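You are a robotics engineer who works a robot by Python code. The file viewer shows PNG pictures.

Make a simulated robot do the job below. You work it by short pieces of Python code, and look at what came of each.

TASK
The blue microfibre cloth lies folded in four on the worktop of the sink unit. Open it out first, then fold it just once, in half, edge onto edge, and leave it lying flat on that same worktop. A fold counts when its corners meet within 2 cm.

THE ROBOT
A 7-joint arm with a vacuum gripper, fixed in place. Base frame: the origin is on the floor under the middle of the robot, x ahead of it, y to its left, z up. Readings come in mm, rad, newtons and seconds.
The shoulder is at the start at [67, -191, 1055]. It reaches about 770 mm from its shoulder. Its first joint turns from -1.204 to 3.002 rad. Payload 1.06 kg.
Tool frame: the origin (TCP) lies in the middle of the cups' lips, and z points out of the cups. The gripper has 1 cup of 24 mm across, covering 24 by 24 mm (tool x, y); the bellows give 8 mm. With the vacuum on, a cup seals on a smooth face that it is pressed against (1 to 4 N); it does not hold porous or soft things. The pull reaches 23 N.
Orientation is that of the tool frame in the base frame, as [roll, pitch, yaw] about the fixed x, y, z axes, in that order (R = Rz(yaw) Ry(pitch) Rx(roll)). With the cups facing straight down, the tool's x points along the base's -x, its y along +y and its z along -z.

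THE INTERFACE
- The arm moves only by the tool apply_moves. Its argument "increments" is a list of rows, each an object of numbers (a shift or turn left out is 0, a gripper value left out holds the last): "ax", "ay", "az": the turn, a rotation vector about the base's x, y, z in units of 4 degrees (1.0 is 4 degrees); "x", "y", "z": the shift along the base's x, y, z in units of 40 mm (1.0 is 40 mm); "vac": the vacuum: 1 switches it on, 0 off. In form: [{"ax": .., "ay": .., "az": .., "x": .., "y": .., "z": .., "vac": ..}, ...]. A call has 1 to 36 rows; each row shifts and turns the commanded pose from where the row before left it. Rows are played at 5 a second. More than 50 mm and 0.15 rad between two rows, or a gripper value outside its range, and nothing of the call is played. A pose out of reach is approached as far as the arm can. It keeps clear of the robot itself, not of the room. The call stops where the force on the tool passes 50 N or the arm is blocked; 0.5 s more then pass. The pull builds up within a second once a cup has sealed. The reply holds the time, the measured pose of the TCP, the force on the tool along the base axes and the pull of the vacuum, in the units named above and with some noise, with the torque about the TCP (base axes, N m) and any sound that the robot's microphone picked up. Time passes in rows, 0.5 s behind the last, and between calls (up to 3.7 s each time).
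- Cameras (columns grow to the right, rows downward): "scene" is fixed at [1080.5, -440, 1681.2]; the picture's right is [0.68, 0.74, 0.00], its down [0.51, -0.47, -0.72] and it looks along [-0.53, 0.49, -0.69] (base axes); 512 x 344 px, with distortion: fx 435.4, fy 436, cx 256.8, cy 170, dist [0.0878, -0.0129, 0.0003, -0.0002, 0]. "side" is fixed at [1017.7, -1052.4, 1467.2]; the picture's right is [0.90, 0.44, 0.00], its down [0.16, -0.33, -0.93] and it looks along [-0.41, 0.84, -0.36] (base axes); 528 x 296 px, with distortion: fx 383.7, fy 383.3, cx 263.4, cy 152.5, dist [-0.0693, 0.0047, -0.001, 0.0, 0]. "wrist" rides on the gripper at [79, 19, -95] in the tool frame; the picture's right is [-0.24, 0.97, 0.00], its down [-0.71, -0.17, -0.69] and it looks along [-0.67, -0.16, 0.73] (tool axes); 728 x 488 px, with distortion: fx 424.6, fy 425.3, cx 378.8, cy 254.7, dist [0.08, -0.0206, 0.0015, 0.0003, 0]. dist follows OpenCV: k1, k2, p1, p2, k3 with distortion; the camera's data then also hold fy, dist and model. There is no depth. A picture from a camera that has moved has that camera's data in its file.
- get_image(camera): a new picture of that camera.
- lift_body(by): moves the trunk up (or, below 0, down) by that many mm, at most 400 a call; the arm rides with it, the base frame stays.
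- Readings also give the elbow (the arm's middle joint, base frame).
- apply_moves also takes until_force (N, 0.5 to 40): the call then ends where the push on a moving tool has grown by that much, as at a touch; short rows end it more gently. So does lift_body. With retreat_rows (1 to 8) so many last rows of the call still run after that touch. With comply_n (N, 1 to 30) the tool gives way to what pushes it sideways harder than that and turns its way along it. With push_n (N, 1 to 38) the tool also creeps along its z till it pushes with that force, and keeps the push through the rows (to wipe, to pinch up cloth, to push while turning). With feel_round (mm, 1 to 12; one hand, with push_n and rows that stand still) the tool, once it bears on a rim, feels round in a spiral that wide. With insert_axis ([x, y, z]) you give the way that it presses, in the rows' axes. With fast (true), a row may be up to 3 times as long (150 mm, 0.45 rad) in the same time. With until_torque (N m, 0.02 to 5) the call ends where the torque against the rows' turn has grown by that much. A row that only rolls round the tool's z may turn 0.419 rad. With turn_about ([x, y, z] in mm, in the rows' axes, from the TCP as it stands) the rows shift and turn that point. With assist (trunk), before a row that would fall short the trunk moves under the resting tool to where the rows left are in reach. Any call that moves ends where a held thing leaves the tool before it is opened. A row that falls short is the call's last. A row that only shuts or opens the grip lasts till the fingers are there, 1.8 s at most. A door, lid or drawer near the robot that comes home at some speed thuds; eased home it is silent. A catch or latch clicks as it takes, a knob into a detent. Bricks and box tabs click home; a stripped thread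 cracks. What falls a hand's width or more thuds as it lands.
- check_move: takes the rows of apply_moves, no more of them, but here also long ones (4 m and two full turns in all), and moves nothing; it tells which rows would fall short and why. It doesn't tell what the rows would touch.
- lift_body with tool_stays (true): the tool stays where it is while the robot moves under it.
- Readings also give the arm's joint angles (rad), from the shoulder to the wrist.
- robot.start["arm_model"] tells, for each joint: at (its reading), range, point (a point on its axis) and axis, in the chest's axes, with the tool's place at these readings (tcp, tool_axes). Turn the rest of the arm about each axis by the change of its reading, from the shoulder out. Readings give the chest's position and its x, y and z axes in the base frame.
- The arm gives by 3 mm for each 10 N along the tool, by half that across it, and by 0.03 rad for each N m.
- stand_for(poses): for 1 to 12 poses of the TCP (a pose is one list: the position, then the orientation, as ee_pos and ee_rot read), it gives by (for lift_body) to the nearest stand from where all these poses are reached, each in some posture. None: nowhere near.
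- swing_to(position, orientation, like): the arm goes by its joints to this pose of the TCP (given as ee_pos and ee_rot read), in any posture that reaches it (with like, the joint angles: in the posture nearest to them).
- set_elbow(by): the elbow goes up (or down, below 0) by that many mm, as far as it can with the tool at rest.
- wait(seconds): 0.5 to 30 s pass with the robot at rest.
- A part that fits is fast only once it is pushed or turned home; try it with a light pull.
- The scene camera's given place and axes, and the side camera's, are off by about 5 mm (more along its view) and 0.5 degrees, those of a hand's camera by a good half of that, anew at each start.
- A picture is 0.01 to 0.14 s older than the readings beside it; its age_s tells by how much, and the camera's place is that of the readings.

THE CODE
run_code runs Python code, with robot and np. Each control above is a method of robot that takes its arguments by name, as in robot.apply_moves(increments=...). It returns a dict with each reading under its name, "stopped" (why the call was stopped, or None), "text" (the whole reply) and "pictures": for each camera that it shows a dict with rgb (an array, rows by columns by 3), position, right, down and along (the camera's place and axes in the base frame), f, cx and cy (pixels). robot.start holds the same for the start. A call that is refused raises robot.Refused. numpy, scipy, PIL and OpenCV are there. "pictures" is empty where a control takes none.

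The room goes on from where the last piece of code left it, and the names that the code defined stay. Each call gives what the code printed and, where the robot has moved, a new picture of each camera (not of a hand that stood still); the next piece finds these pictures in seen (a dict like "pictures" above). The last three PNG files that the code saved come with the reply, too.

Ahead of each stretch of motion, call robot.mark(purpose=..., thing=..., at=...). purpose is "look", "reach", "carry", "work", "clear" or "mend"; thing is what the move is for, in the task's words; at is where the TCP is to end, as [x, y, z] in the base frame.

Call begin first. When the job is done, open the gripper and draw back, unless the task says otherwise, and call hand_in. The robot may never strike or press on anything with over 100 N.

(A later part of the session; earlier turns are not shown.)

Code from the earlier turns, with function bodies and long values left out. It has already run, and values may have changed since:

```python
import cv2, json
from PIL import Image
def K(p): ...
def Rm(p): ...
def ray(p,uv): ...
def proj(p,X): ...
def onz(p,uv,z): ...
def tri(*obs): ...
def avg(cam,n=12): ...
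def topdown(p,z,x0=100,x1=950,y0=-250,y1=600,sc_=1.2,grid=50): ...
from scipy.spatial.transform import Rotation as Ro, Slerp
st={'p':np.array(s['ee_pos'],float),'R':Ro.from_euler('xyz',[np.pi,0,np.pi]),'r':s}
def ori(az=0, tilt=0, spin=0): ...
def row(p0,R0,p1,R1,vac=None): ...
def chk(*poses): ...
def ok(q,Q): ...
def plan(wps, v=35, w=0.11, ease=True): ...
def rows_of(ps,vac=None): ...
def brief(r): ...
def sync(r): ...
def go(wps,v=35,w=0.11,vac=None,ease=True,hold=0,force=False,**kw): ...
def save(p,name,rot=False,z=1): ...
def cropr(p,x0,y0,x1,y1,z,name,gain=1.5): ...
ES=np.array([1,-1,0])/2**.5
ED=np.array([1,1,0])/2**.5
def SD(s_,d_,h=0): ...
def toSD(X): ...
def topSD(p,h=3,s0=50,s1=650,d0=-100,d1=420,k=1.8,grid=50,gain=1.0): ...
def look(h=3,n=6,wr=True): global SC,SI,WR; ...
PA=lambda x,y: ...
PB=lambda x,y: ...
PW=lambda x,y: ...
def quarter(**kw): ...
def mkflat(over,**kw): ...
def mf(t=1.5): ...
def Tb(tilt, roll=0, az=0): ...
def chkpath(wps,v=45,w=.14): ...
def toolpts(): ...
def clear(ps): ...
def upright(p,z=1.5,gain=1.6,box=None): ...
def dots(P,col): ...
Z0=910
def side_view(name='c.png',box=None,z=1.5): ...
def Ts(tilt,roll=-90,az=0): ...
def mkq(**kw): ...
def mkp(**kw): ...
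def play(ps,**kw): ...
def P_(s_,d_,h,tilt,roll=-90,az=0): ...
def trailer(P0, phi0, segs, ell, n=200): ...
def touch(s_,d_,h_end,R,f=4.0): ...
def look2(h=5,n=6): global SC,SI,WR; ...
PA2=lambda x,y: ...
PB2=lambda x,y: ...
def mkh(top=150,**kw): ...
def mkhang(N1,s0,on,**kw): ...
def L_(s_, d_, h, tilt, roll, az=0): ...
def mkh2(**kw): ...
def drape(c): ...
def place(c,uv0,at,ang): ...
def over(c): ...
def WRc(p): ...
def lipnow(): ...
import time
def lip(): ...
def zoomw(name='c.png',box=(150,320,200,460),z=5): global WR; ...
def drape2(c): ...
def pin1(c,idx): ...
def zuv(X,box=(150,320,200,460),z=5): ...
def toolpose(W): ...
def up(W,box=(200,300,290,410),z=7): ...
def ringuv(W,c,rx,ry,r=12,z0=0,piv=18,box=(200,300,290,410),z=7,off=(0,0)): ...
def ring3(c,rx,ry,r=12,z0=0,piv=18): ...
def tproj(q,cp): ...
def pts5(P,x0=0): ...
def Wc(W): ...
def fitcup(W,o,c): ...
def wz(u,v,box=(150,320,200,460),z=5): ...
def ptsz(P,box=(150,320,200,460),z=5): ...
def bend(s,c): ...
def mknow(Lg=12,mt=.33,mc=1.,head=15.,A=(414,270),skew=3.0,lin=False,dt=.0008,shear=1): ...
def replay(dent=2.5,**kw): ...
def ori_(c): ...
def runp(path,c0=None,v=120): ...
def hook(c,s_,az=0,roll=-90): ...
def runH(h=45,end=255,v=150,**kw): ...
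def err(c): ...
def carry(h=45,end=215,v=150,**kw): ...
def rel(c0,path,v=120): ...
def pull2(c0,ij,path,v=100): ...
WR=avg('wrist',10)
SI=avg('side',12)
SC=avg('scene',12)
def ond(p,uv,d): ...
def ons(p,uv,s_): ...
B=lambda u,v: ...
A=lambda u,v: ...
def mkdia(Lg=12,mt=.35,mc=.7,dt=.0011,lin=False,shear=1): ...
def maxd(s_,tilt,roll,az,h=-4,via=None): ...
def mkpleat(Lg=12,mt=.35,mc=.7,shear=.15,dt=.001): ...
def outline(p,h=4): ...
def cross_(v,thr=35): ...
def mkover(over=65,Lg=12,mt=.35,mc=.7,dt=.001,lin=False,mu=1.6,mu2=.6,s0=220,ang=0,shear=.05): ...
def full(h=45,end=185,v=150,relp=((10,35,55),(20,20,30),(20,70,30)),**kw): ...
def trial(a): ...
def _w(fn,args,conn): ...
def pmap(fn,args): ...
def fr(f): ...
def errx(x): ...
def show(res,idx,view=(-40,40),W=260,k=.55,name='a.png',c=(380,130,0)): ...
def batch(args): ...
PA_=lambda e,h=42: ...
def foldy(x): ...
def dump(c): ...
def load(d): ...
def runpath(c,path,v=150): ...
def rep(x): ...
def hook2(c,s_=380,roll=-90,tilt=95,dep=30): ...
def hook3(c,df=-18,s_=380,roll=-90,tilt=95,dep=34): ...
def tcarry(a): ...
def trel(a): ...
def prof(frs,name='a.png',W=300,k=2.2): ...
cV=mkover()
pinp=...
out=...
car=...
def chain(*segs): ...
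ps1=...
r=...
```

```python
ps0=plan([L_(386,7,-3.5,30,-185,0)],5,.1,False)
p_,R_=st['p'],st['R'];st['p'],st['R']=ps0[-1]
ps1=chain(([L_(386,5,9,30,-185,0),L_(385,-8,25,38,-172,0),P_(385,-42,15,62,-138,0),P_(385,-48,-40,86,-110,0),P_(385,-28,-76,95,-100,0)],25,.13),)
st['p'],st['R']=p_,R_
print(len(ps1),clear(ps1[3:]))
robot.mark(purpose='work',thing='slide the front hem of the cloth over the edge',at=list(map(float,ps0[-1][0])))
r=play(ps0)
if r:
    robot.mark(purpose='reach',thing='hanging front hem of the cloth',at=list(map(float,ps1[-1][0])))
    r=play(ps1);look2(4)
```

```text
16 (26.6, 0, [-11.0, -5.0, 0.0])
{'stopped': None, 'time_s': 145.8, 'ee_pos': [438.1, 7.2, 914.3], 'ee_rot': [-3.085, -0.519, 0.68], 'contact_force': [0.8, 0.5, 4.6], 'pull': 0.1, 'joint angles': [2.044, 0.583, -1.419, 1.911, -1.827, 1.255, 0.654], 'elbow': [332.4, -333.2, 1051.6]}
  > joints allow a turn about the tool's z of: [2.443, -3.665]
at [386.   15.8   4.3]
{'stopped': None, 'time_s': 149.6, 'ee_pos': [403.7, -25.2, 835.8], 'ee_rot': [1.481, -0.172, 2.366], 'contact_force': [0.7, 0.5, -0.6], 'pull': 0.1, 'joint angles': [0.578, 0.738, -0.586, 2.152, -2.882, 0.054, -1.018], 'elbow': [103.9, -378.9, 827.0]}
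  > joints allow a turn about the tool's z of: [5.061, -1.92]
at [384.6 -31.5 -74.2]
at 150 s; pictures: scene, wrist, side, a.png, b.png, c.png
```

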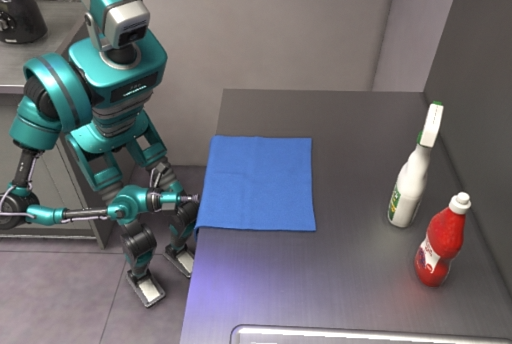

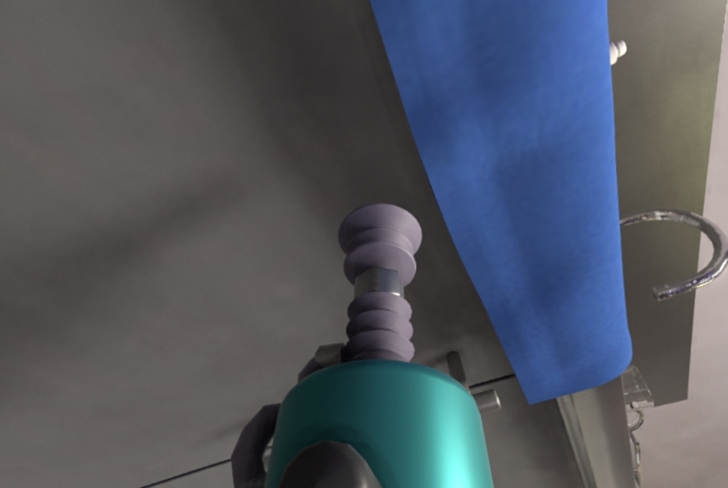

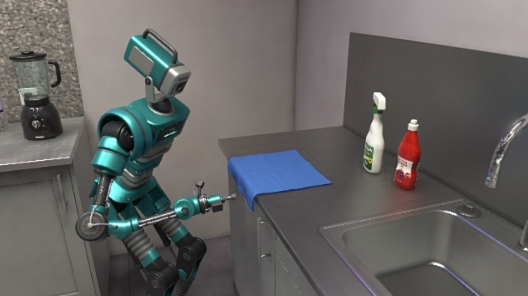

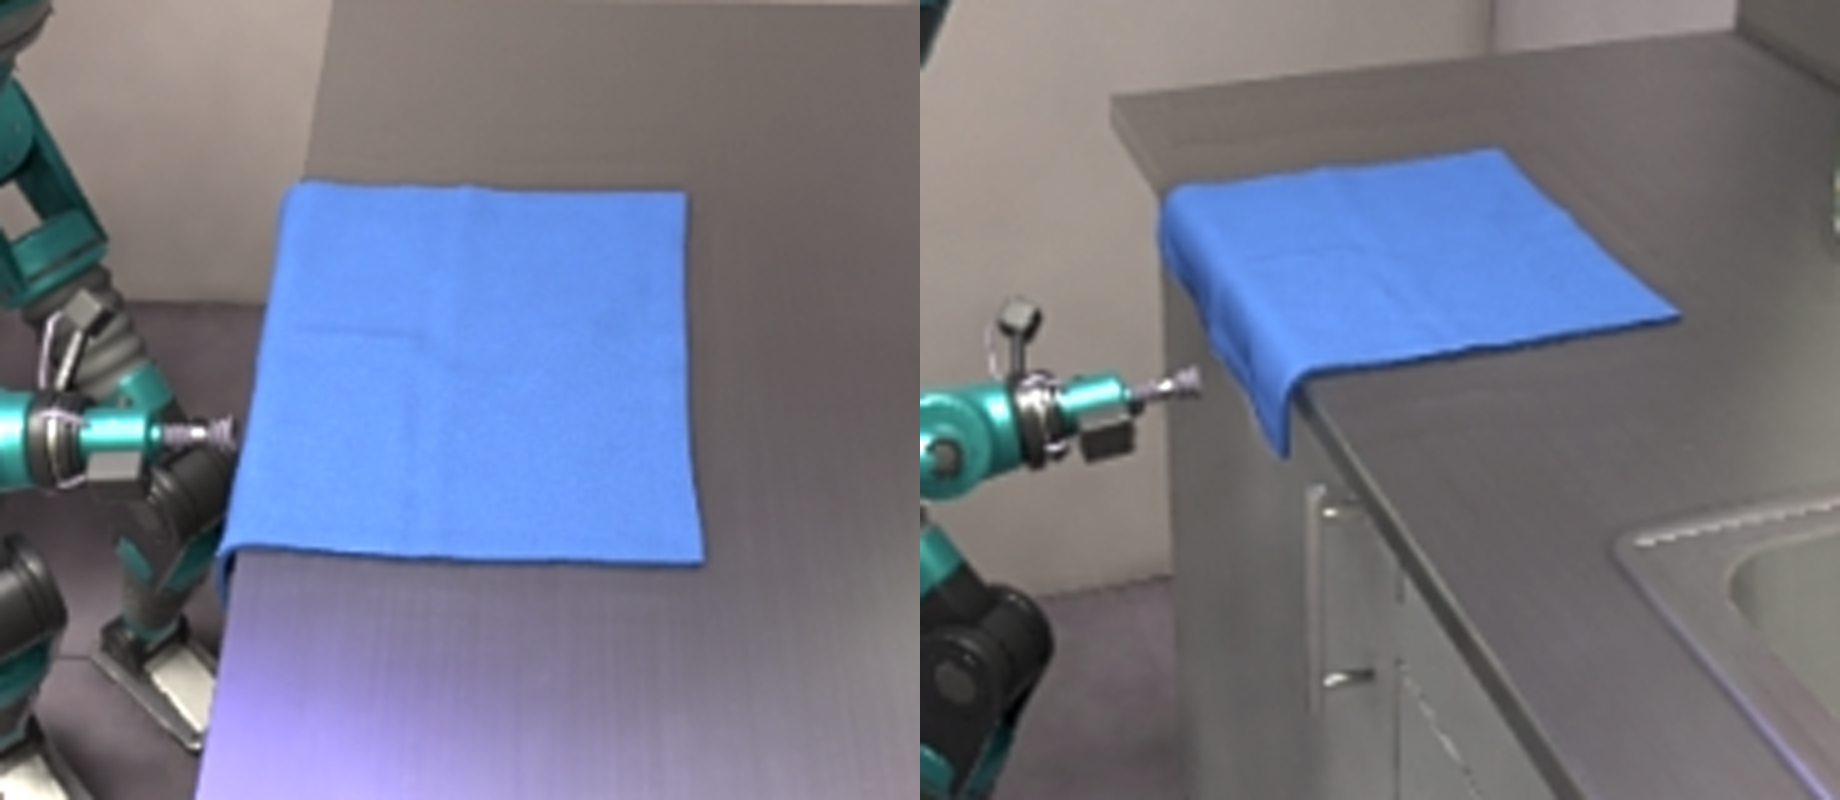

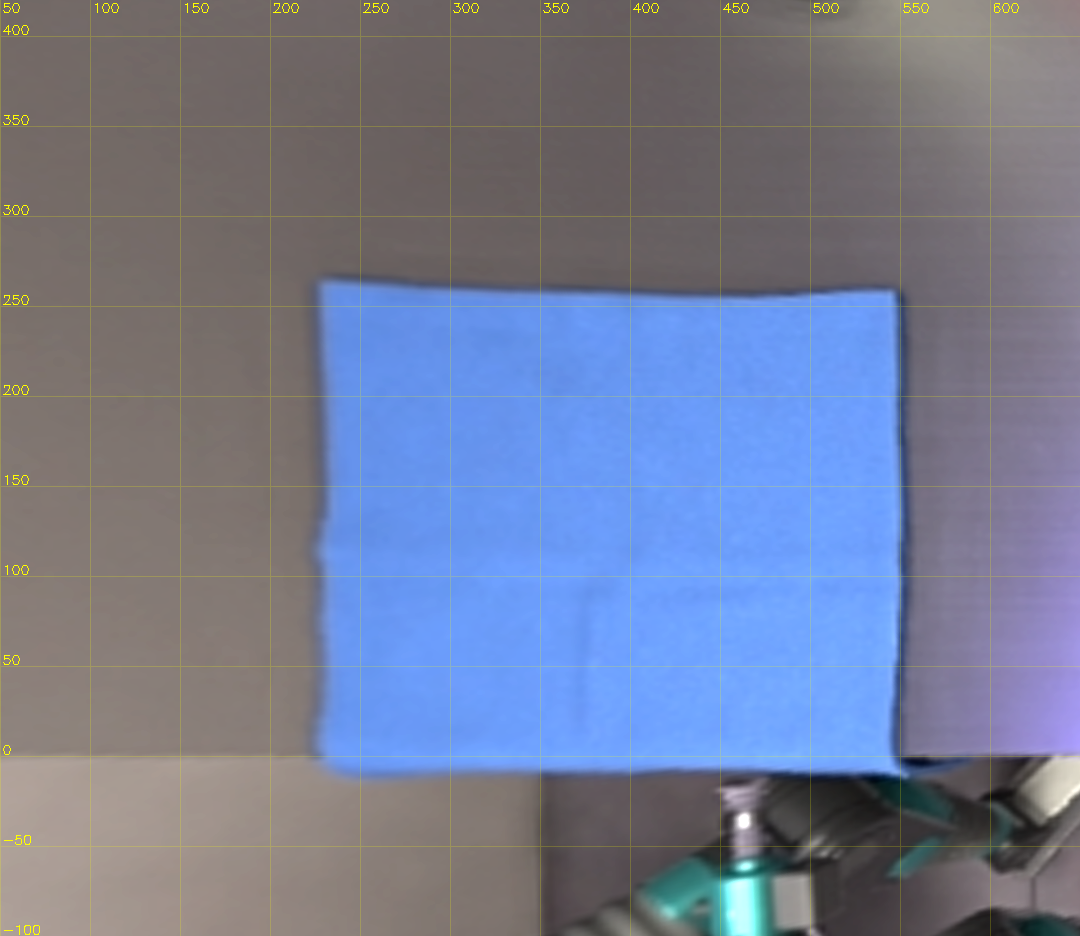

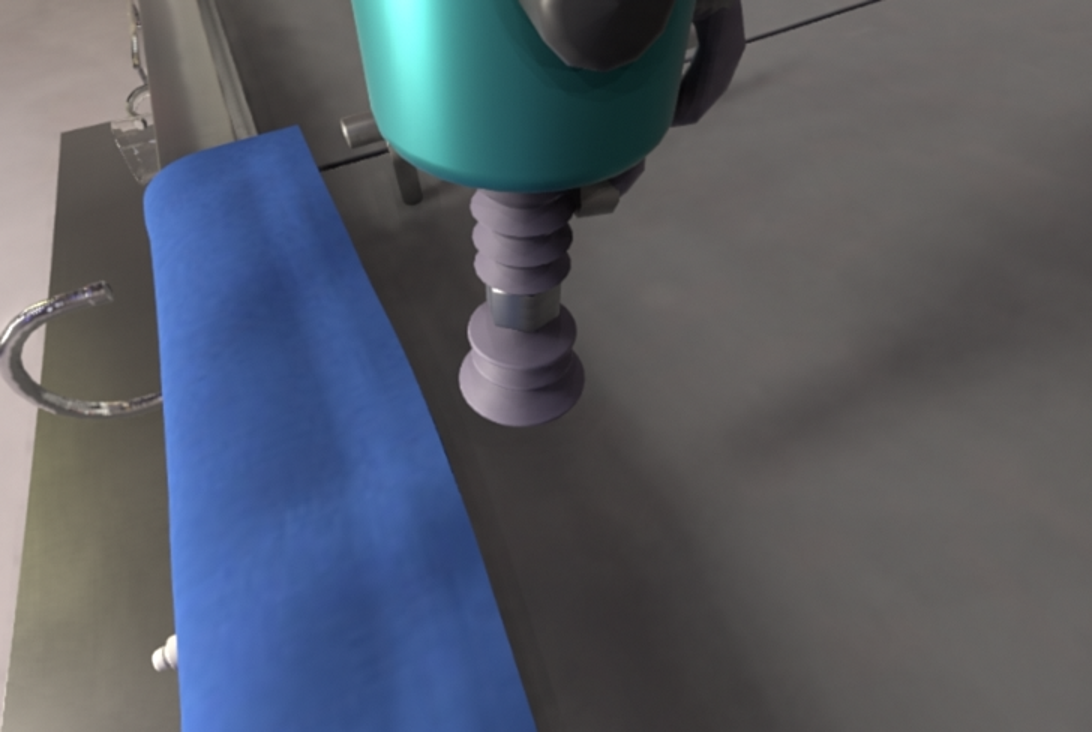

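```python
Wk=Wc(WR);print('cam',toSD(Wk['position']),'tcp',toSD(toolpose(WR)[0]))
def blue(im): 
    im=im.astype(float);return (im[...,2]-im[...,0])/(im.sum(-1)+30)
m=blue(WR['rgb'])>.15
for d_ in (-18,-10,-2):
    out=[]
    for s_ in (330,360,385,410,450,500):
        hs=np.arange(-90,20,.5);U=proj(Wk,[SD(s_,d_,h) for h in hs]).round().astype(int);ok=(U[:,0]>=0)&(U[:,0]<728)&(U[:,1]>=0)&(U[:,1]<488)
        v=np.zeros(len(hs),bool);v[ok]=m[U[ok,1],U[ok,0]];out.append((s_,float(hs[v][0]) if v.any() else None))
    print(d_,out)
X,e=tri((Wk,PW(298,126)),(SI,PB2(1285,457)));print('right corner',toSD(X),e)
X,e=tri((Wk,PW(298,126)),(SC,PA2(225,607)));print('right corner',toSD(X),e)
im=np.clip((WR['rgb']/255.)**.6*255*1.2,0,255).astype('u1').copy()
for (d_,h),col in (((0,0),(255,0,0)),((0,-30),(255,255,0)),((30,-30),(0,255,0))):
    U=proj(Wk,[SD(s_,d_,h) for s_ in np.arange(340,1500,20)]);cv2.polylines(im,[U.round().astype('i4')],False,col,1)
U=proj(Wk,[SD(570,30,h) for h in np.arange(-30,-400,-20)]);cv2.polylines(im,[U.round().astype('i4')],False,(0,255,255),1)
Image.fromarray(im[::-1,::-1]).resize((1456,976),Image.BICUBIC).save('c.png')
b=cv2.resize(np.clip((SI['rgb'][150:220,205:285]/255.)**.9*255*1.4,0,255).astype('u1'),None,fx=12,fy=12,interpolation=cv2.INTER_CUBIC);Image.fromarray(b).save('a.png')
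```

```text
cam [ 310.9 -125.7  -51.1] tcp [384.9 -30.8 -74.8]
-18 [(330, None), (360, -55.0), (385, -56.0), (410, -56.5), (450, -55.5), (500, -90.0)]
-10 [(330, None), (360, -55.0), (385, -56.5), (410, -57.0), (450, -55.5), (500, -90.0)]
-2 [(330, None), (360, -55.0), (385, -56.5), (410, -57.5), (450, -56.5), (500, -55.0)]
right corner [535.4 -14.1 -53.4] [np.float64(0.6), np.float64(0.6)]
right corner [544.9 -11.7 -54.2] [np.float64(1.6), np.float64(1.6)]
at 150 s; pictures: c.png, a.png
```

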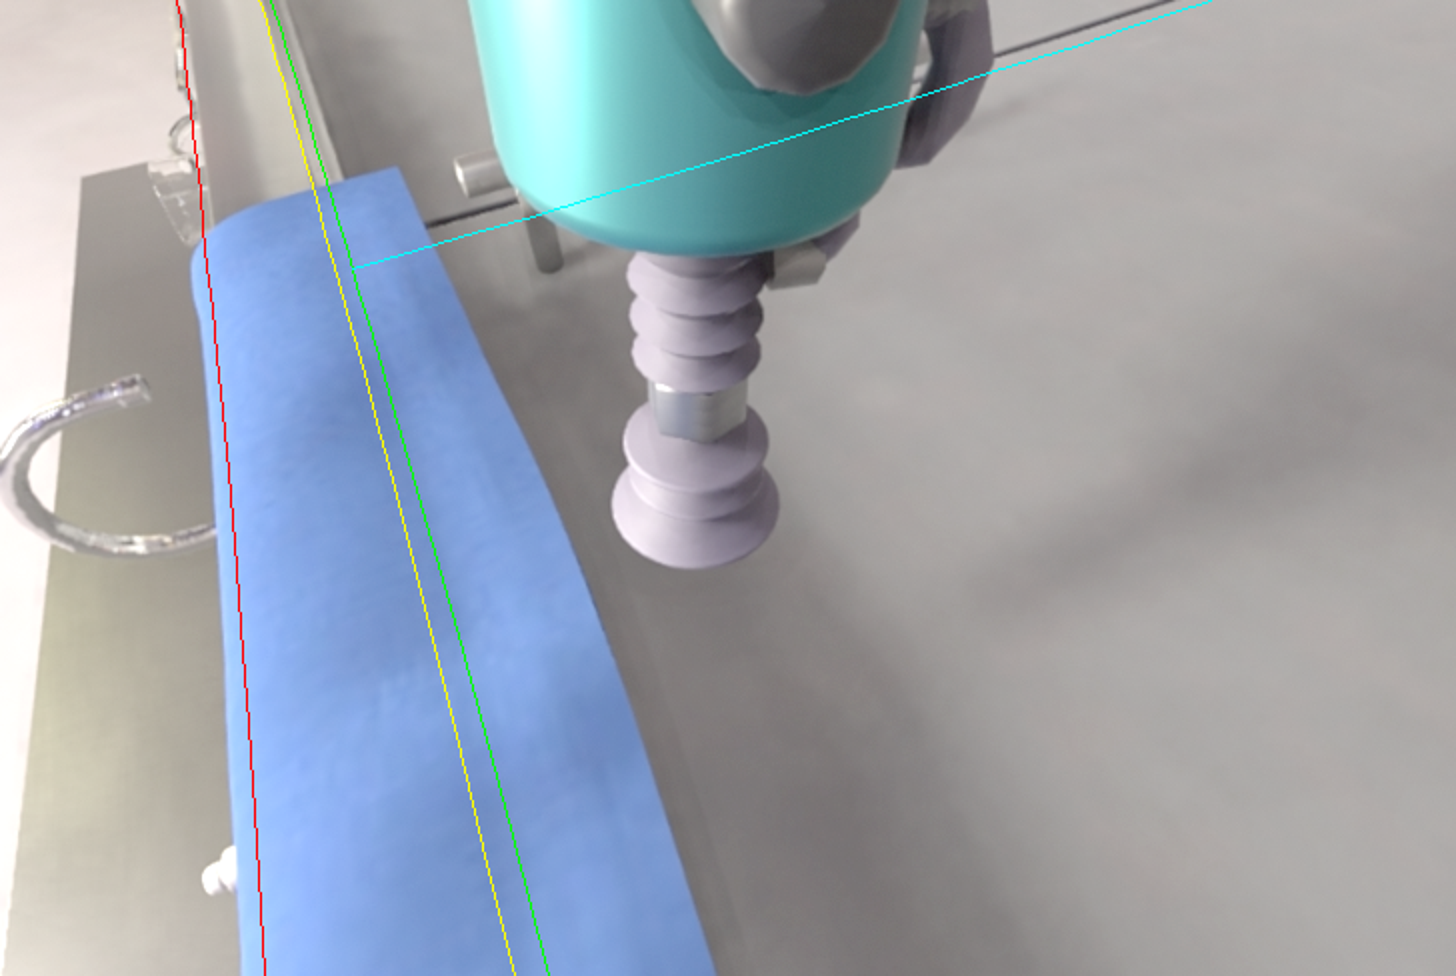

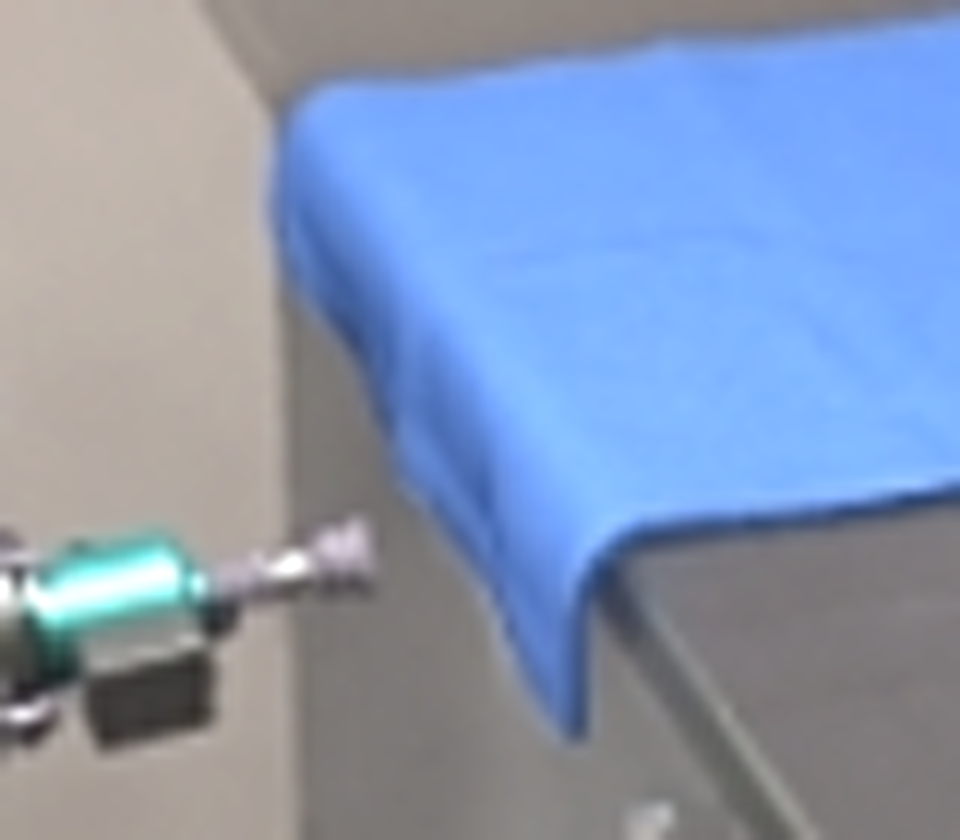

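```python
S0=385
ps1=chain(([P_(S0,21,-76,95,-100)],16,.1),)
p_,R_=st['p'],st['R'];st['p'],st['R']=ps1[-1]
ps2=chain(([P_(S0,21,-67,95,-100)],5,.1,False),([P_(S0,-4,-53,95,-100),P_(S0,-17,-31,95,-100),P_(S0,-17,0,95,-100)],14,.1));st['p'],st['R']=p_,R_
print(len(ps1),len(ps2),clear(ps1+ps2))
robot.mark(purpose='reach',thing='hanging front hem of the cloth',at=list(map(float,ps1[-1][0])))
r=play(ps1)
if r:
    Wa=avg('wrist',2)
    robot.mark(purpose='work',thing='fold the cloth in half',at=list(map(float,ps2[-1][0])))
    r=play(ps2);look2(4)
    Image.fromarray(np.hstack([np.clip((W['rgb'][::-1,::-1]/255.)**.7*255*1.2,0,255).astype('u1') for W in (Wa,WR)])).save('c.png')
```

```text
5 10 (7.0, 6, [-0.0, -12.0, 0.0])
{'stopped': None, 'time_s': 151.0, 'ee_pos': [439.5, 10.7, 833.9], 'ee_rot': [1.483, -0.174, 2.366], 'contact_force': [0.2, -0.4, 0.1], 'pull': 0.0, 'joint angles': [0.731, 0.607, -0.681, 2.007, -2.791, 0.089, -1.136], 'elbow': [145.9, -347.2, 810.3]}
  > joints allow a turn about the tool's z of: [5.061, -1.92]
at [384.5  19.2 -76.1]
{'stopped': None, 'time_s': 153.4, 'ee_pos': [411.7, -18.4, 911.9], 'ee_rot': [1.485, -0.174, 2.369], 'contact_force': [0.2, -0.5, -0.2], 'pull': 0.0, 'joint angles': [0.632, 0.649, -0.461, 2.248, -2.457, 0.293, -1.393], 'elbow': [122.3, -362.8, 811.5]}
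  > joints allow a turn about the tool's z of: [5.585, -2.094]
at [385.4 -21.    1.9]
at 154 s; pictures: scene, wrist, side, a.png, b.png, c.png
```

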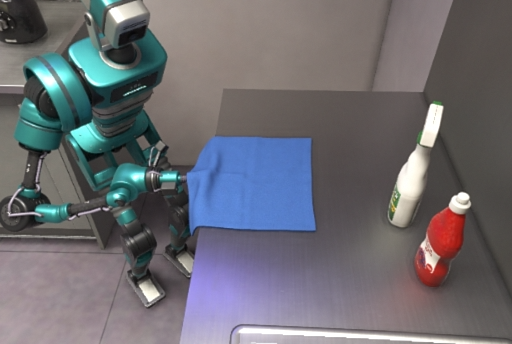

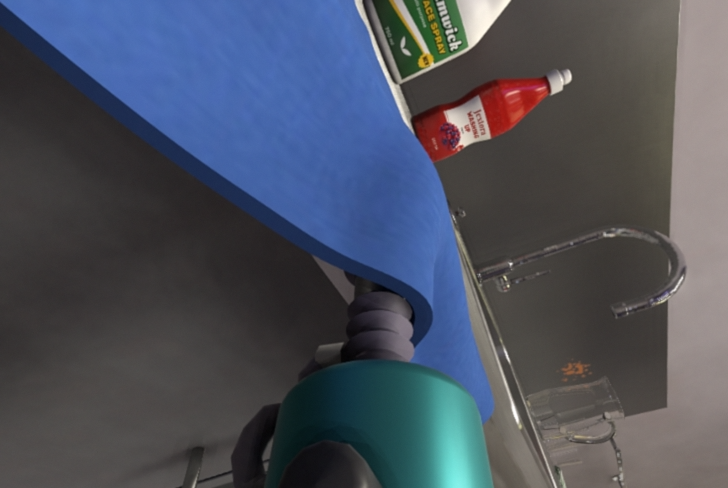

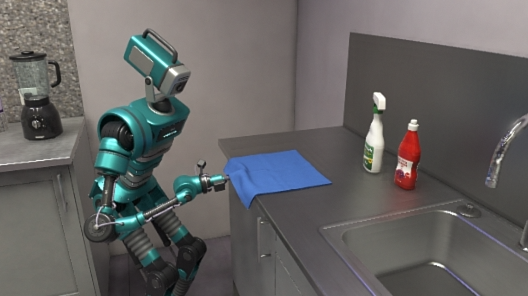

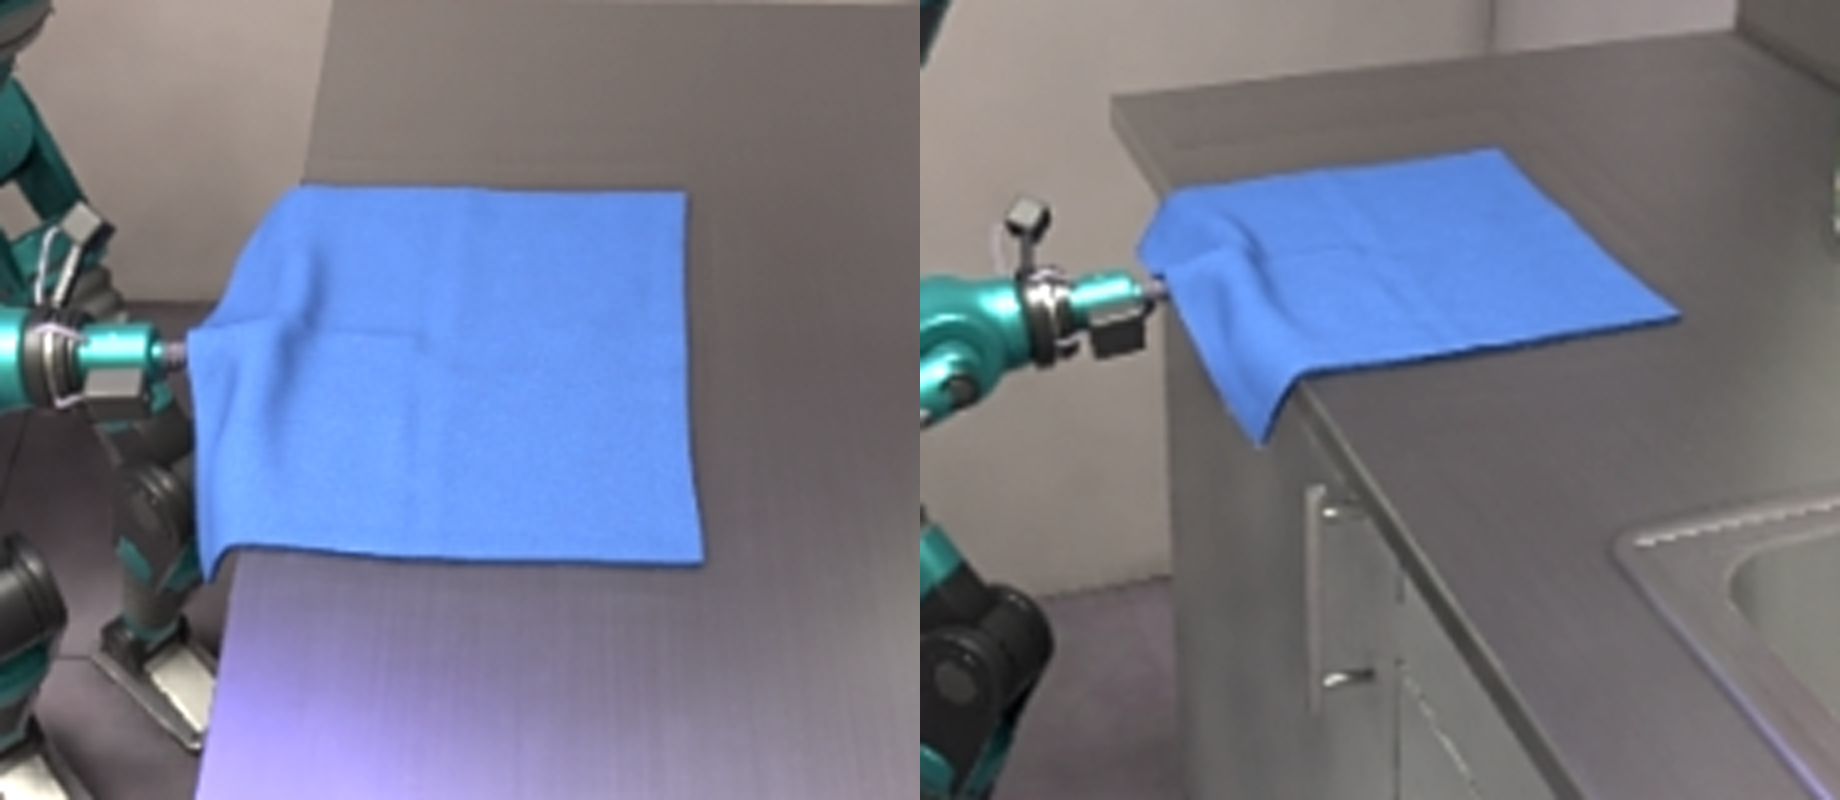

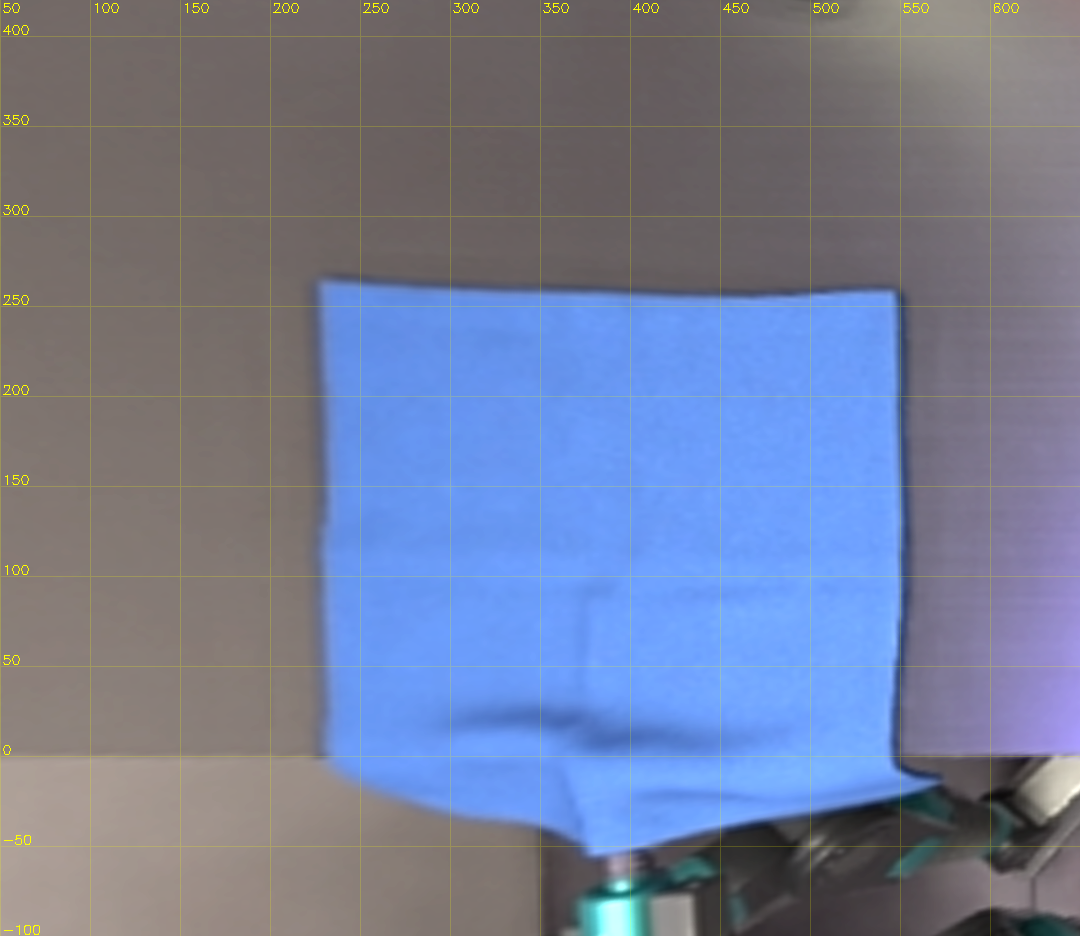

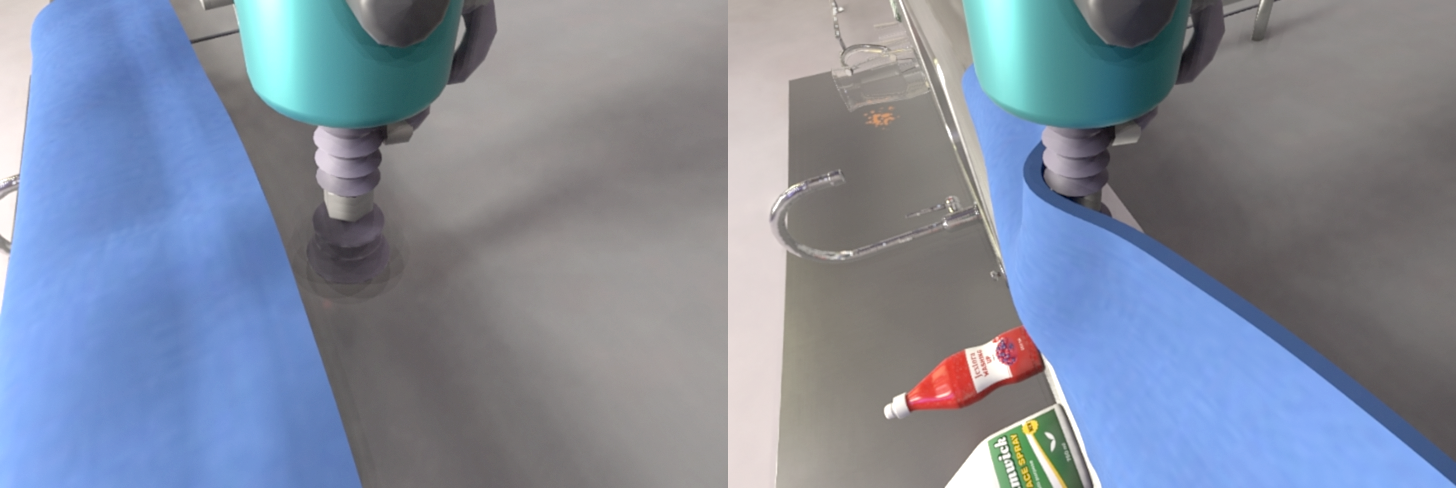

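```python
ps=plan([P_(S0,-8,20,94,-100),P_(S0,10,35,92,-100),P_(S0,52,44,88,-100),P_(S0,105,44,84,-100)],20,.1)
print(len(ps),clear(ps))
robot.mark(purpose='work',thing='fold the cloth in half',at=list(map(float,ps[-1][0])))
r=play(ps)
def look3(h=4):
    look2(h);Image.fromarray(np.clip((WR['rgb'][::-1,::-1]/255.)**.7*255*1.2,0,255).astype('u1')).rotate(-90,expand=True).resize((732,1092),Image.BICUBIC).save('c.png')
look3()
```

```text
9 (12.1, 1, [-0.0, -12.0, 0.0])
{'stopped': None, 'time_s': 155.8, 'ee_pos': [498.5, 70.4, 955.4], 'ee_rot': [1.678, -0.174, 2.336], 'contact_force': [-0.4, -0.7, -0.1], 'pull': 0.0, 'joint angles': [1.044, 0.246, -0.527, 1.988, -2.548, 0.801, -1.388], 'elbow': [238.4, -247.9, 815.1]}
  > joints allow a turn about the tool's z of: [5.061, -2.618]
at [384.  103.2  45.4]
at 156 s; pictures: scene, wrist, side, a.png, b.png, c.png
```

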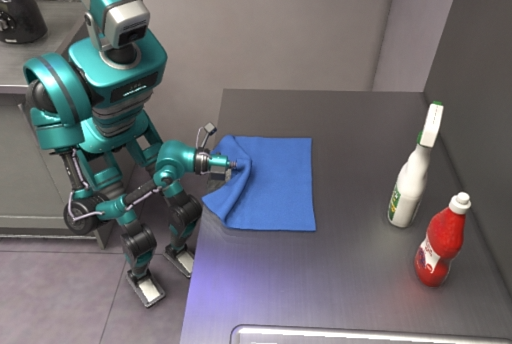

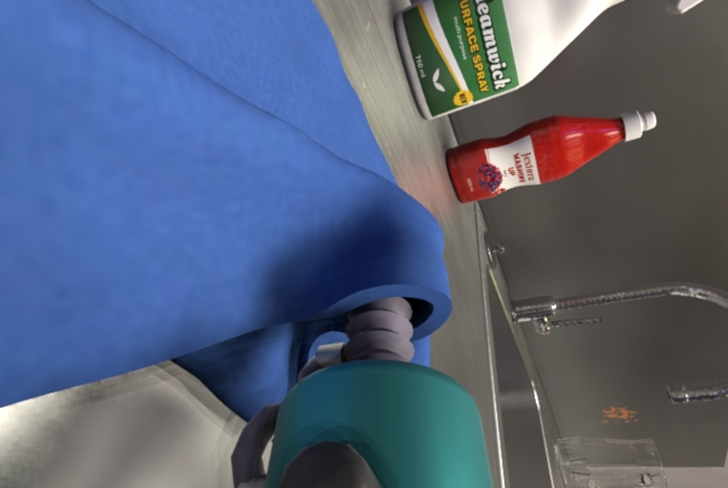

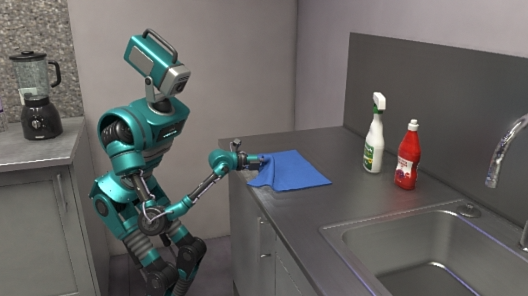

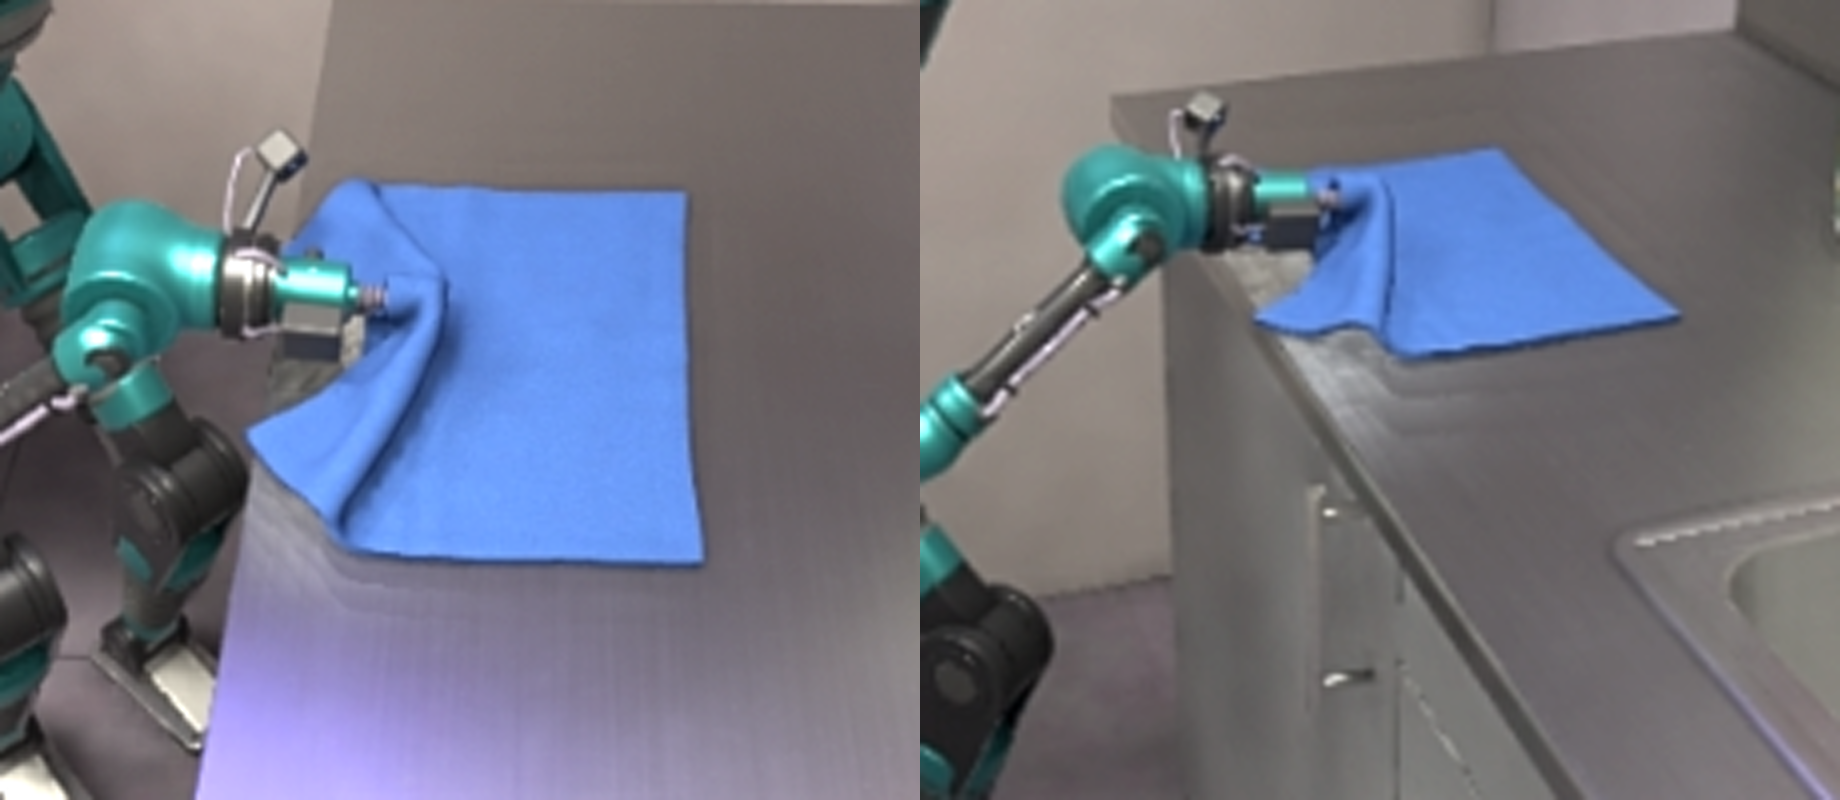

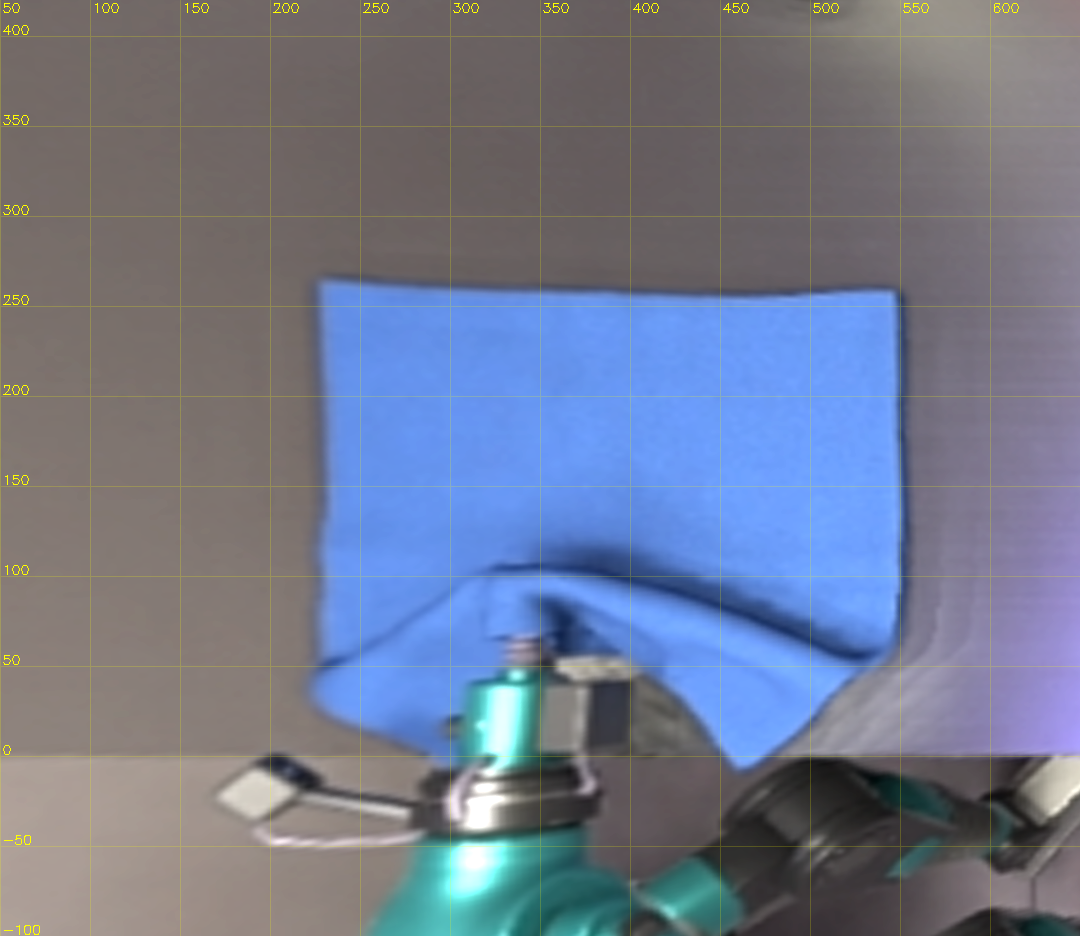

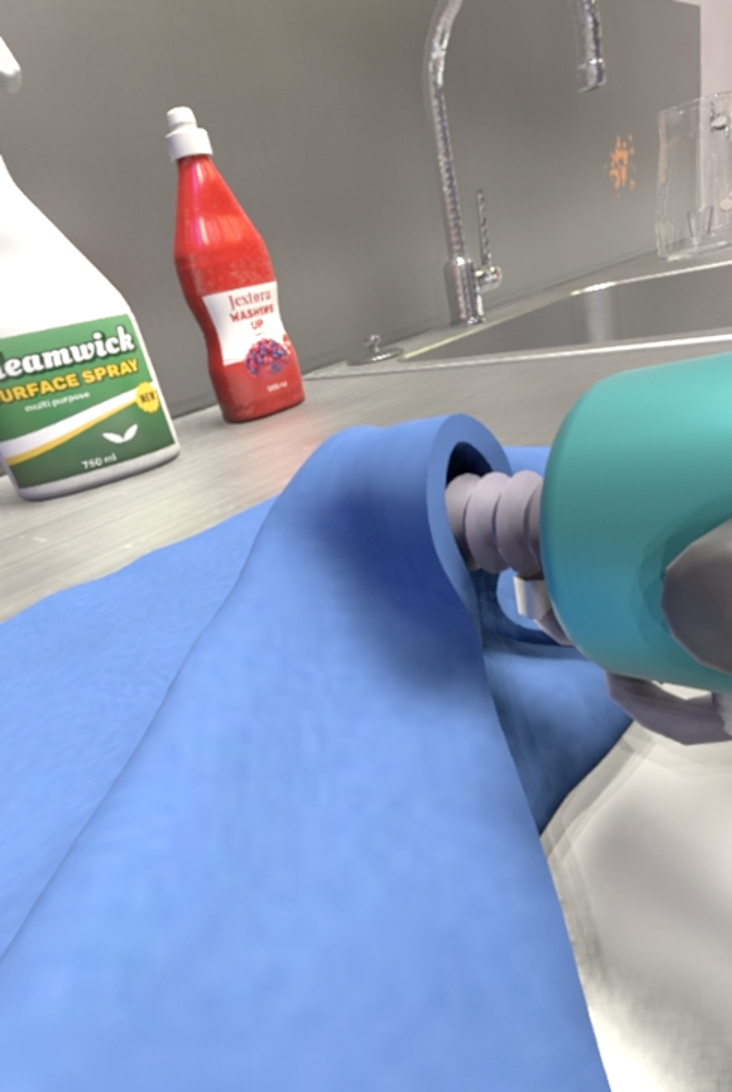

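```python
X,e=tri((SC,PA2(247,433)),(SI,PB2(1253,319)));print('right corner',toSD(X),e,toSD(onz(SC,PA2(247,433),Z0+4)))
def hookR(c,s_=380):
    T_=lambda t:Ts(t,-100)
    c.put([s_,19,-76],T_(95));c.move([s_,19,-66],v=60,snap=0);c.move([s_,-7,-52],v=70,snap=0);c.move([s_,-20,-30],v=70,snap=0);c.move([s_,-21,2],v=70);c.move(t=.2,snap=0)
    for q in ((-11,21,94),(7,36,92),(50,45,88),(103,45,84)):c.move([s_,q[0],q[1]],T_(q[2]),v=100)
    c.move(t=.2)
def tR(a):
    c=mkover(over=63,**a);hookR(c);return dump(c)
PS=[dict(mc=mc,Lg=Lg,shear=sh,mu2=1.) for mc,Lg,sh in ((.45,12,.05),(.45,15,.03),(.45,12,.02),(.8,12,.05),(.45,9,.05),(.8,15,.02),(.45,18,.02),(.45,9,.02))]
t0=time.time();D=pmap(tR,PS)
for p,d in zip(PS,D):x=d['x'];print(p,x[[0,16],0].round().tolist(),'hem',x[8,0].round().tolist(),'far',x[8,-1,1].round())
print(time.time()-t0)
Image.fromarray(np.vstack([np.hstack([cV.draw(fr(d['frames'][-1]),(0,45),W=440,c=(380,90,0),k=1.15) for d in D[k:k+4]]) for k in (0,4)])).save('a.png')
```

```text
right corner [460.6  -8.8   6. ] [np.float64(3.5), np.float64(3.5)] [462.2  -6.5   4. ]
{'mc': 0.45, 'Lg': 12, 'shear': 0.05, 'mu2': 1.0} [[317.0, -7.0, -12.0], [475.0, -3.0, -5.0]] hem [384.0, 89.0, 72.0] far 257.0
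{'mc': 0.45, 'Lg': 15, 'shear': 0.03, 'mu2': 1.0} [[274.0, 10.0, 2.0], [441.0, -10.0, -25.0]] hem [379.0, 78.0, 77.0] far 256.0
{'mc': 0.45, 'Lg': 12, 'shear': 0.02, 'mu2': 1.0} [[318.0, -4.0, -21.0], [447.0, -7.0, -17.0]] hem [384.0, 77.0, 73.0] far 256.0
{'mc': 0.8, 'Lg': 12, 'shear': 0.05, 'mu2': 1.0} [[317.0, -6.0, -12.0], [476.0, -2.0, -4.0]] hem [384.0, 89.0, 72.0] far 257.0
{'mc': 0.45, 'Lg': 9, 'shear': 0.05, 'mu2': 1.0} [[291.0, -4.0, -8.0], [478.0, -3.0, -5.0]] hem [380.0, 79.0, 77.0] far 259.0
{'mc': 0.8, 'Lg': 15, 'shear': 0.02, 'mu2': 1.0} [[293.0, -1.0, -5.0], [438.0, -9.0, -24.0]] hem [381.0, 74.0, 71.0] far 256.0
{'mc': 0.45, 'Lg': 18, 'shear': 0.02, 'mu2': 1.0} [[309.0, -9.0, -17.0], [438.0, -12.0, -21.0]] hem [384.0, 74.0, 72.0] far 256.0
{'mc': 0.45, 'Lg': 9, 'shear': 0.02, 'mu2': 1.0} [[331.0, -3.0, -18.0], [441.0, -6.0, -22.0]] hem [379.0, 85.0, 64.0] far 259.0
44.122724533081055
at 156 s; pictures: a.png
```

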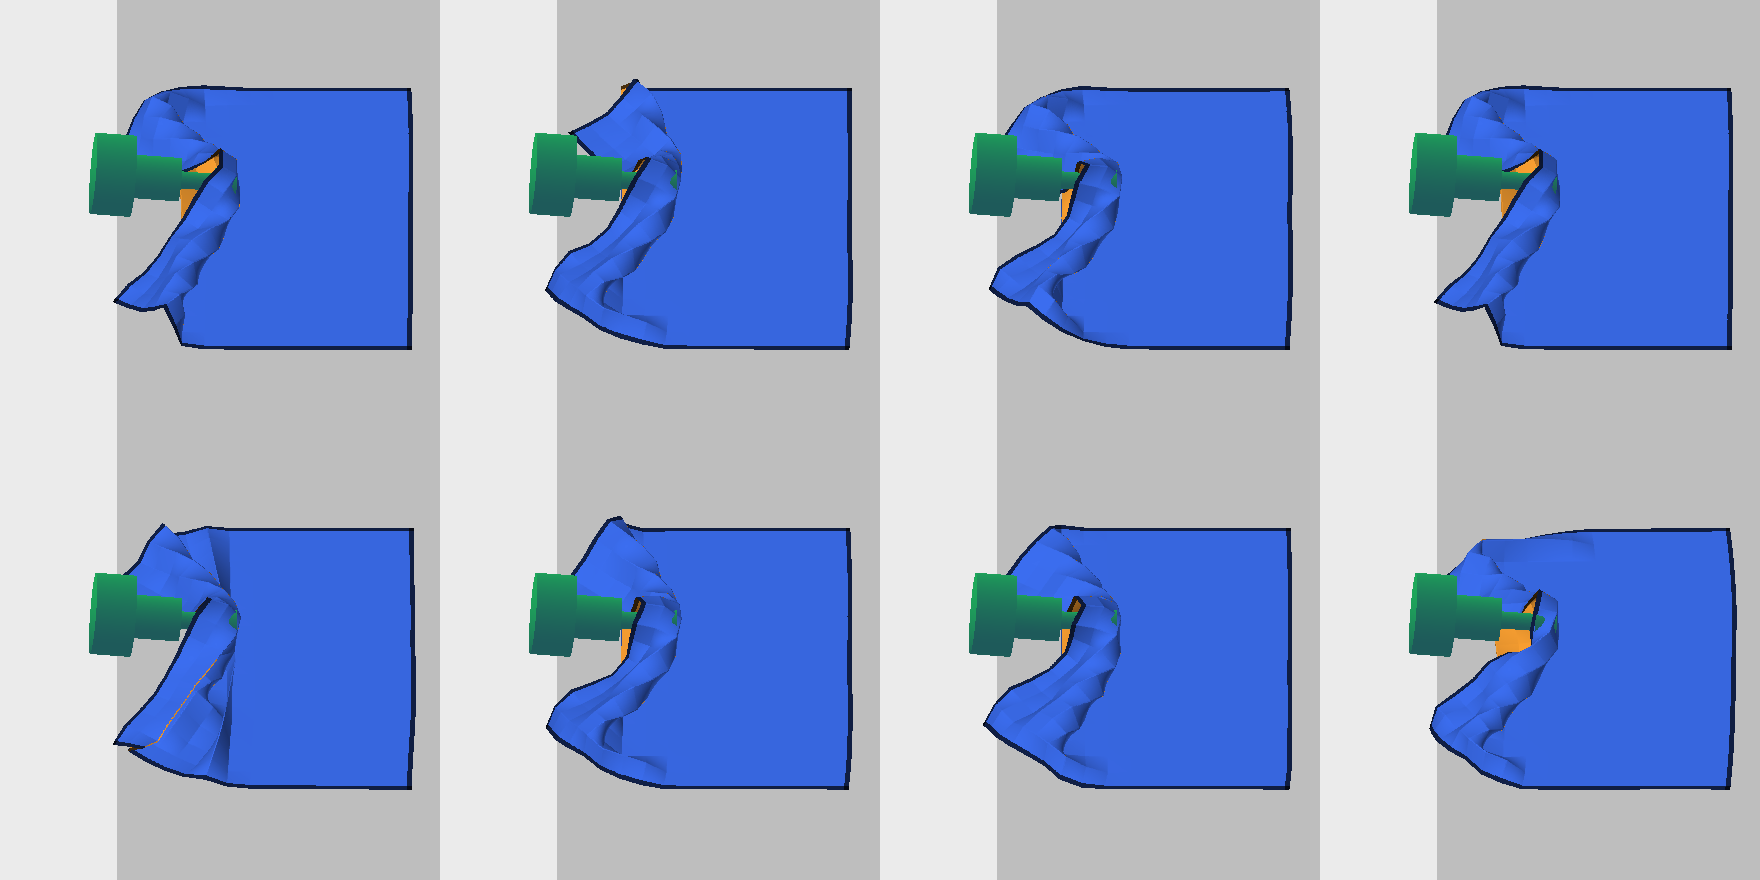

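```python
ps=plan([P_(S0,140,43,81,-100),P_(S0,178,41,77,-100)],18,.1)
print(len(ps),clear(ps))
robot.mark(purpose='work',thing='fold the cloth in half',at=list(map(float,ps[-1][0])))
r=play(ps);look3();print(toSD(r['elbow']))
```

```text
6 (19.0, 0, [-0.0, -36.0, -90.0])
{'stopped': None, 'time_s': 157.4, 'ee_pos': [551.4, 120.1, 950.7], 'ee_rot': [1.803, -0.166, 2.315], 'contact_force': [0.0, -0.2, 0.0], 'pull': 0.1, 'joint angles': [1.236, 0.091, -0.592, 1.688, -2.574, 0.864, -1.41], 'elbow': [282.8, -202.0, 845.5]}
  > joints allow a turn about the tool's z of: [5.061, -3.142]
at [386.3 175.7  40.7]
[ 424.1 -242.   -64.5]
at 157 s; pictures: scene, wrist, side, a.png, b.png, c.png
```

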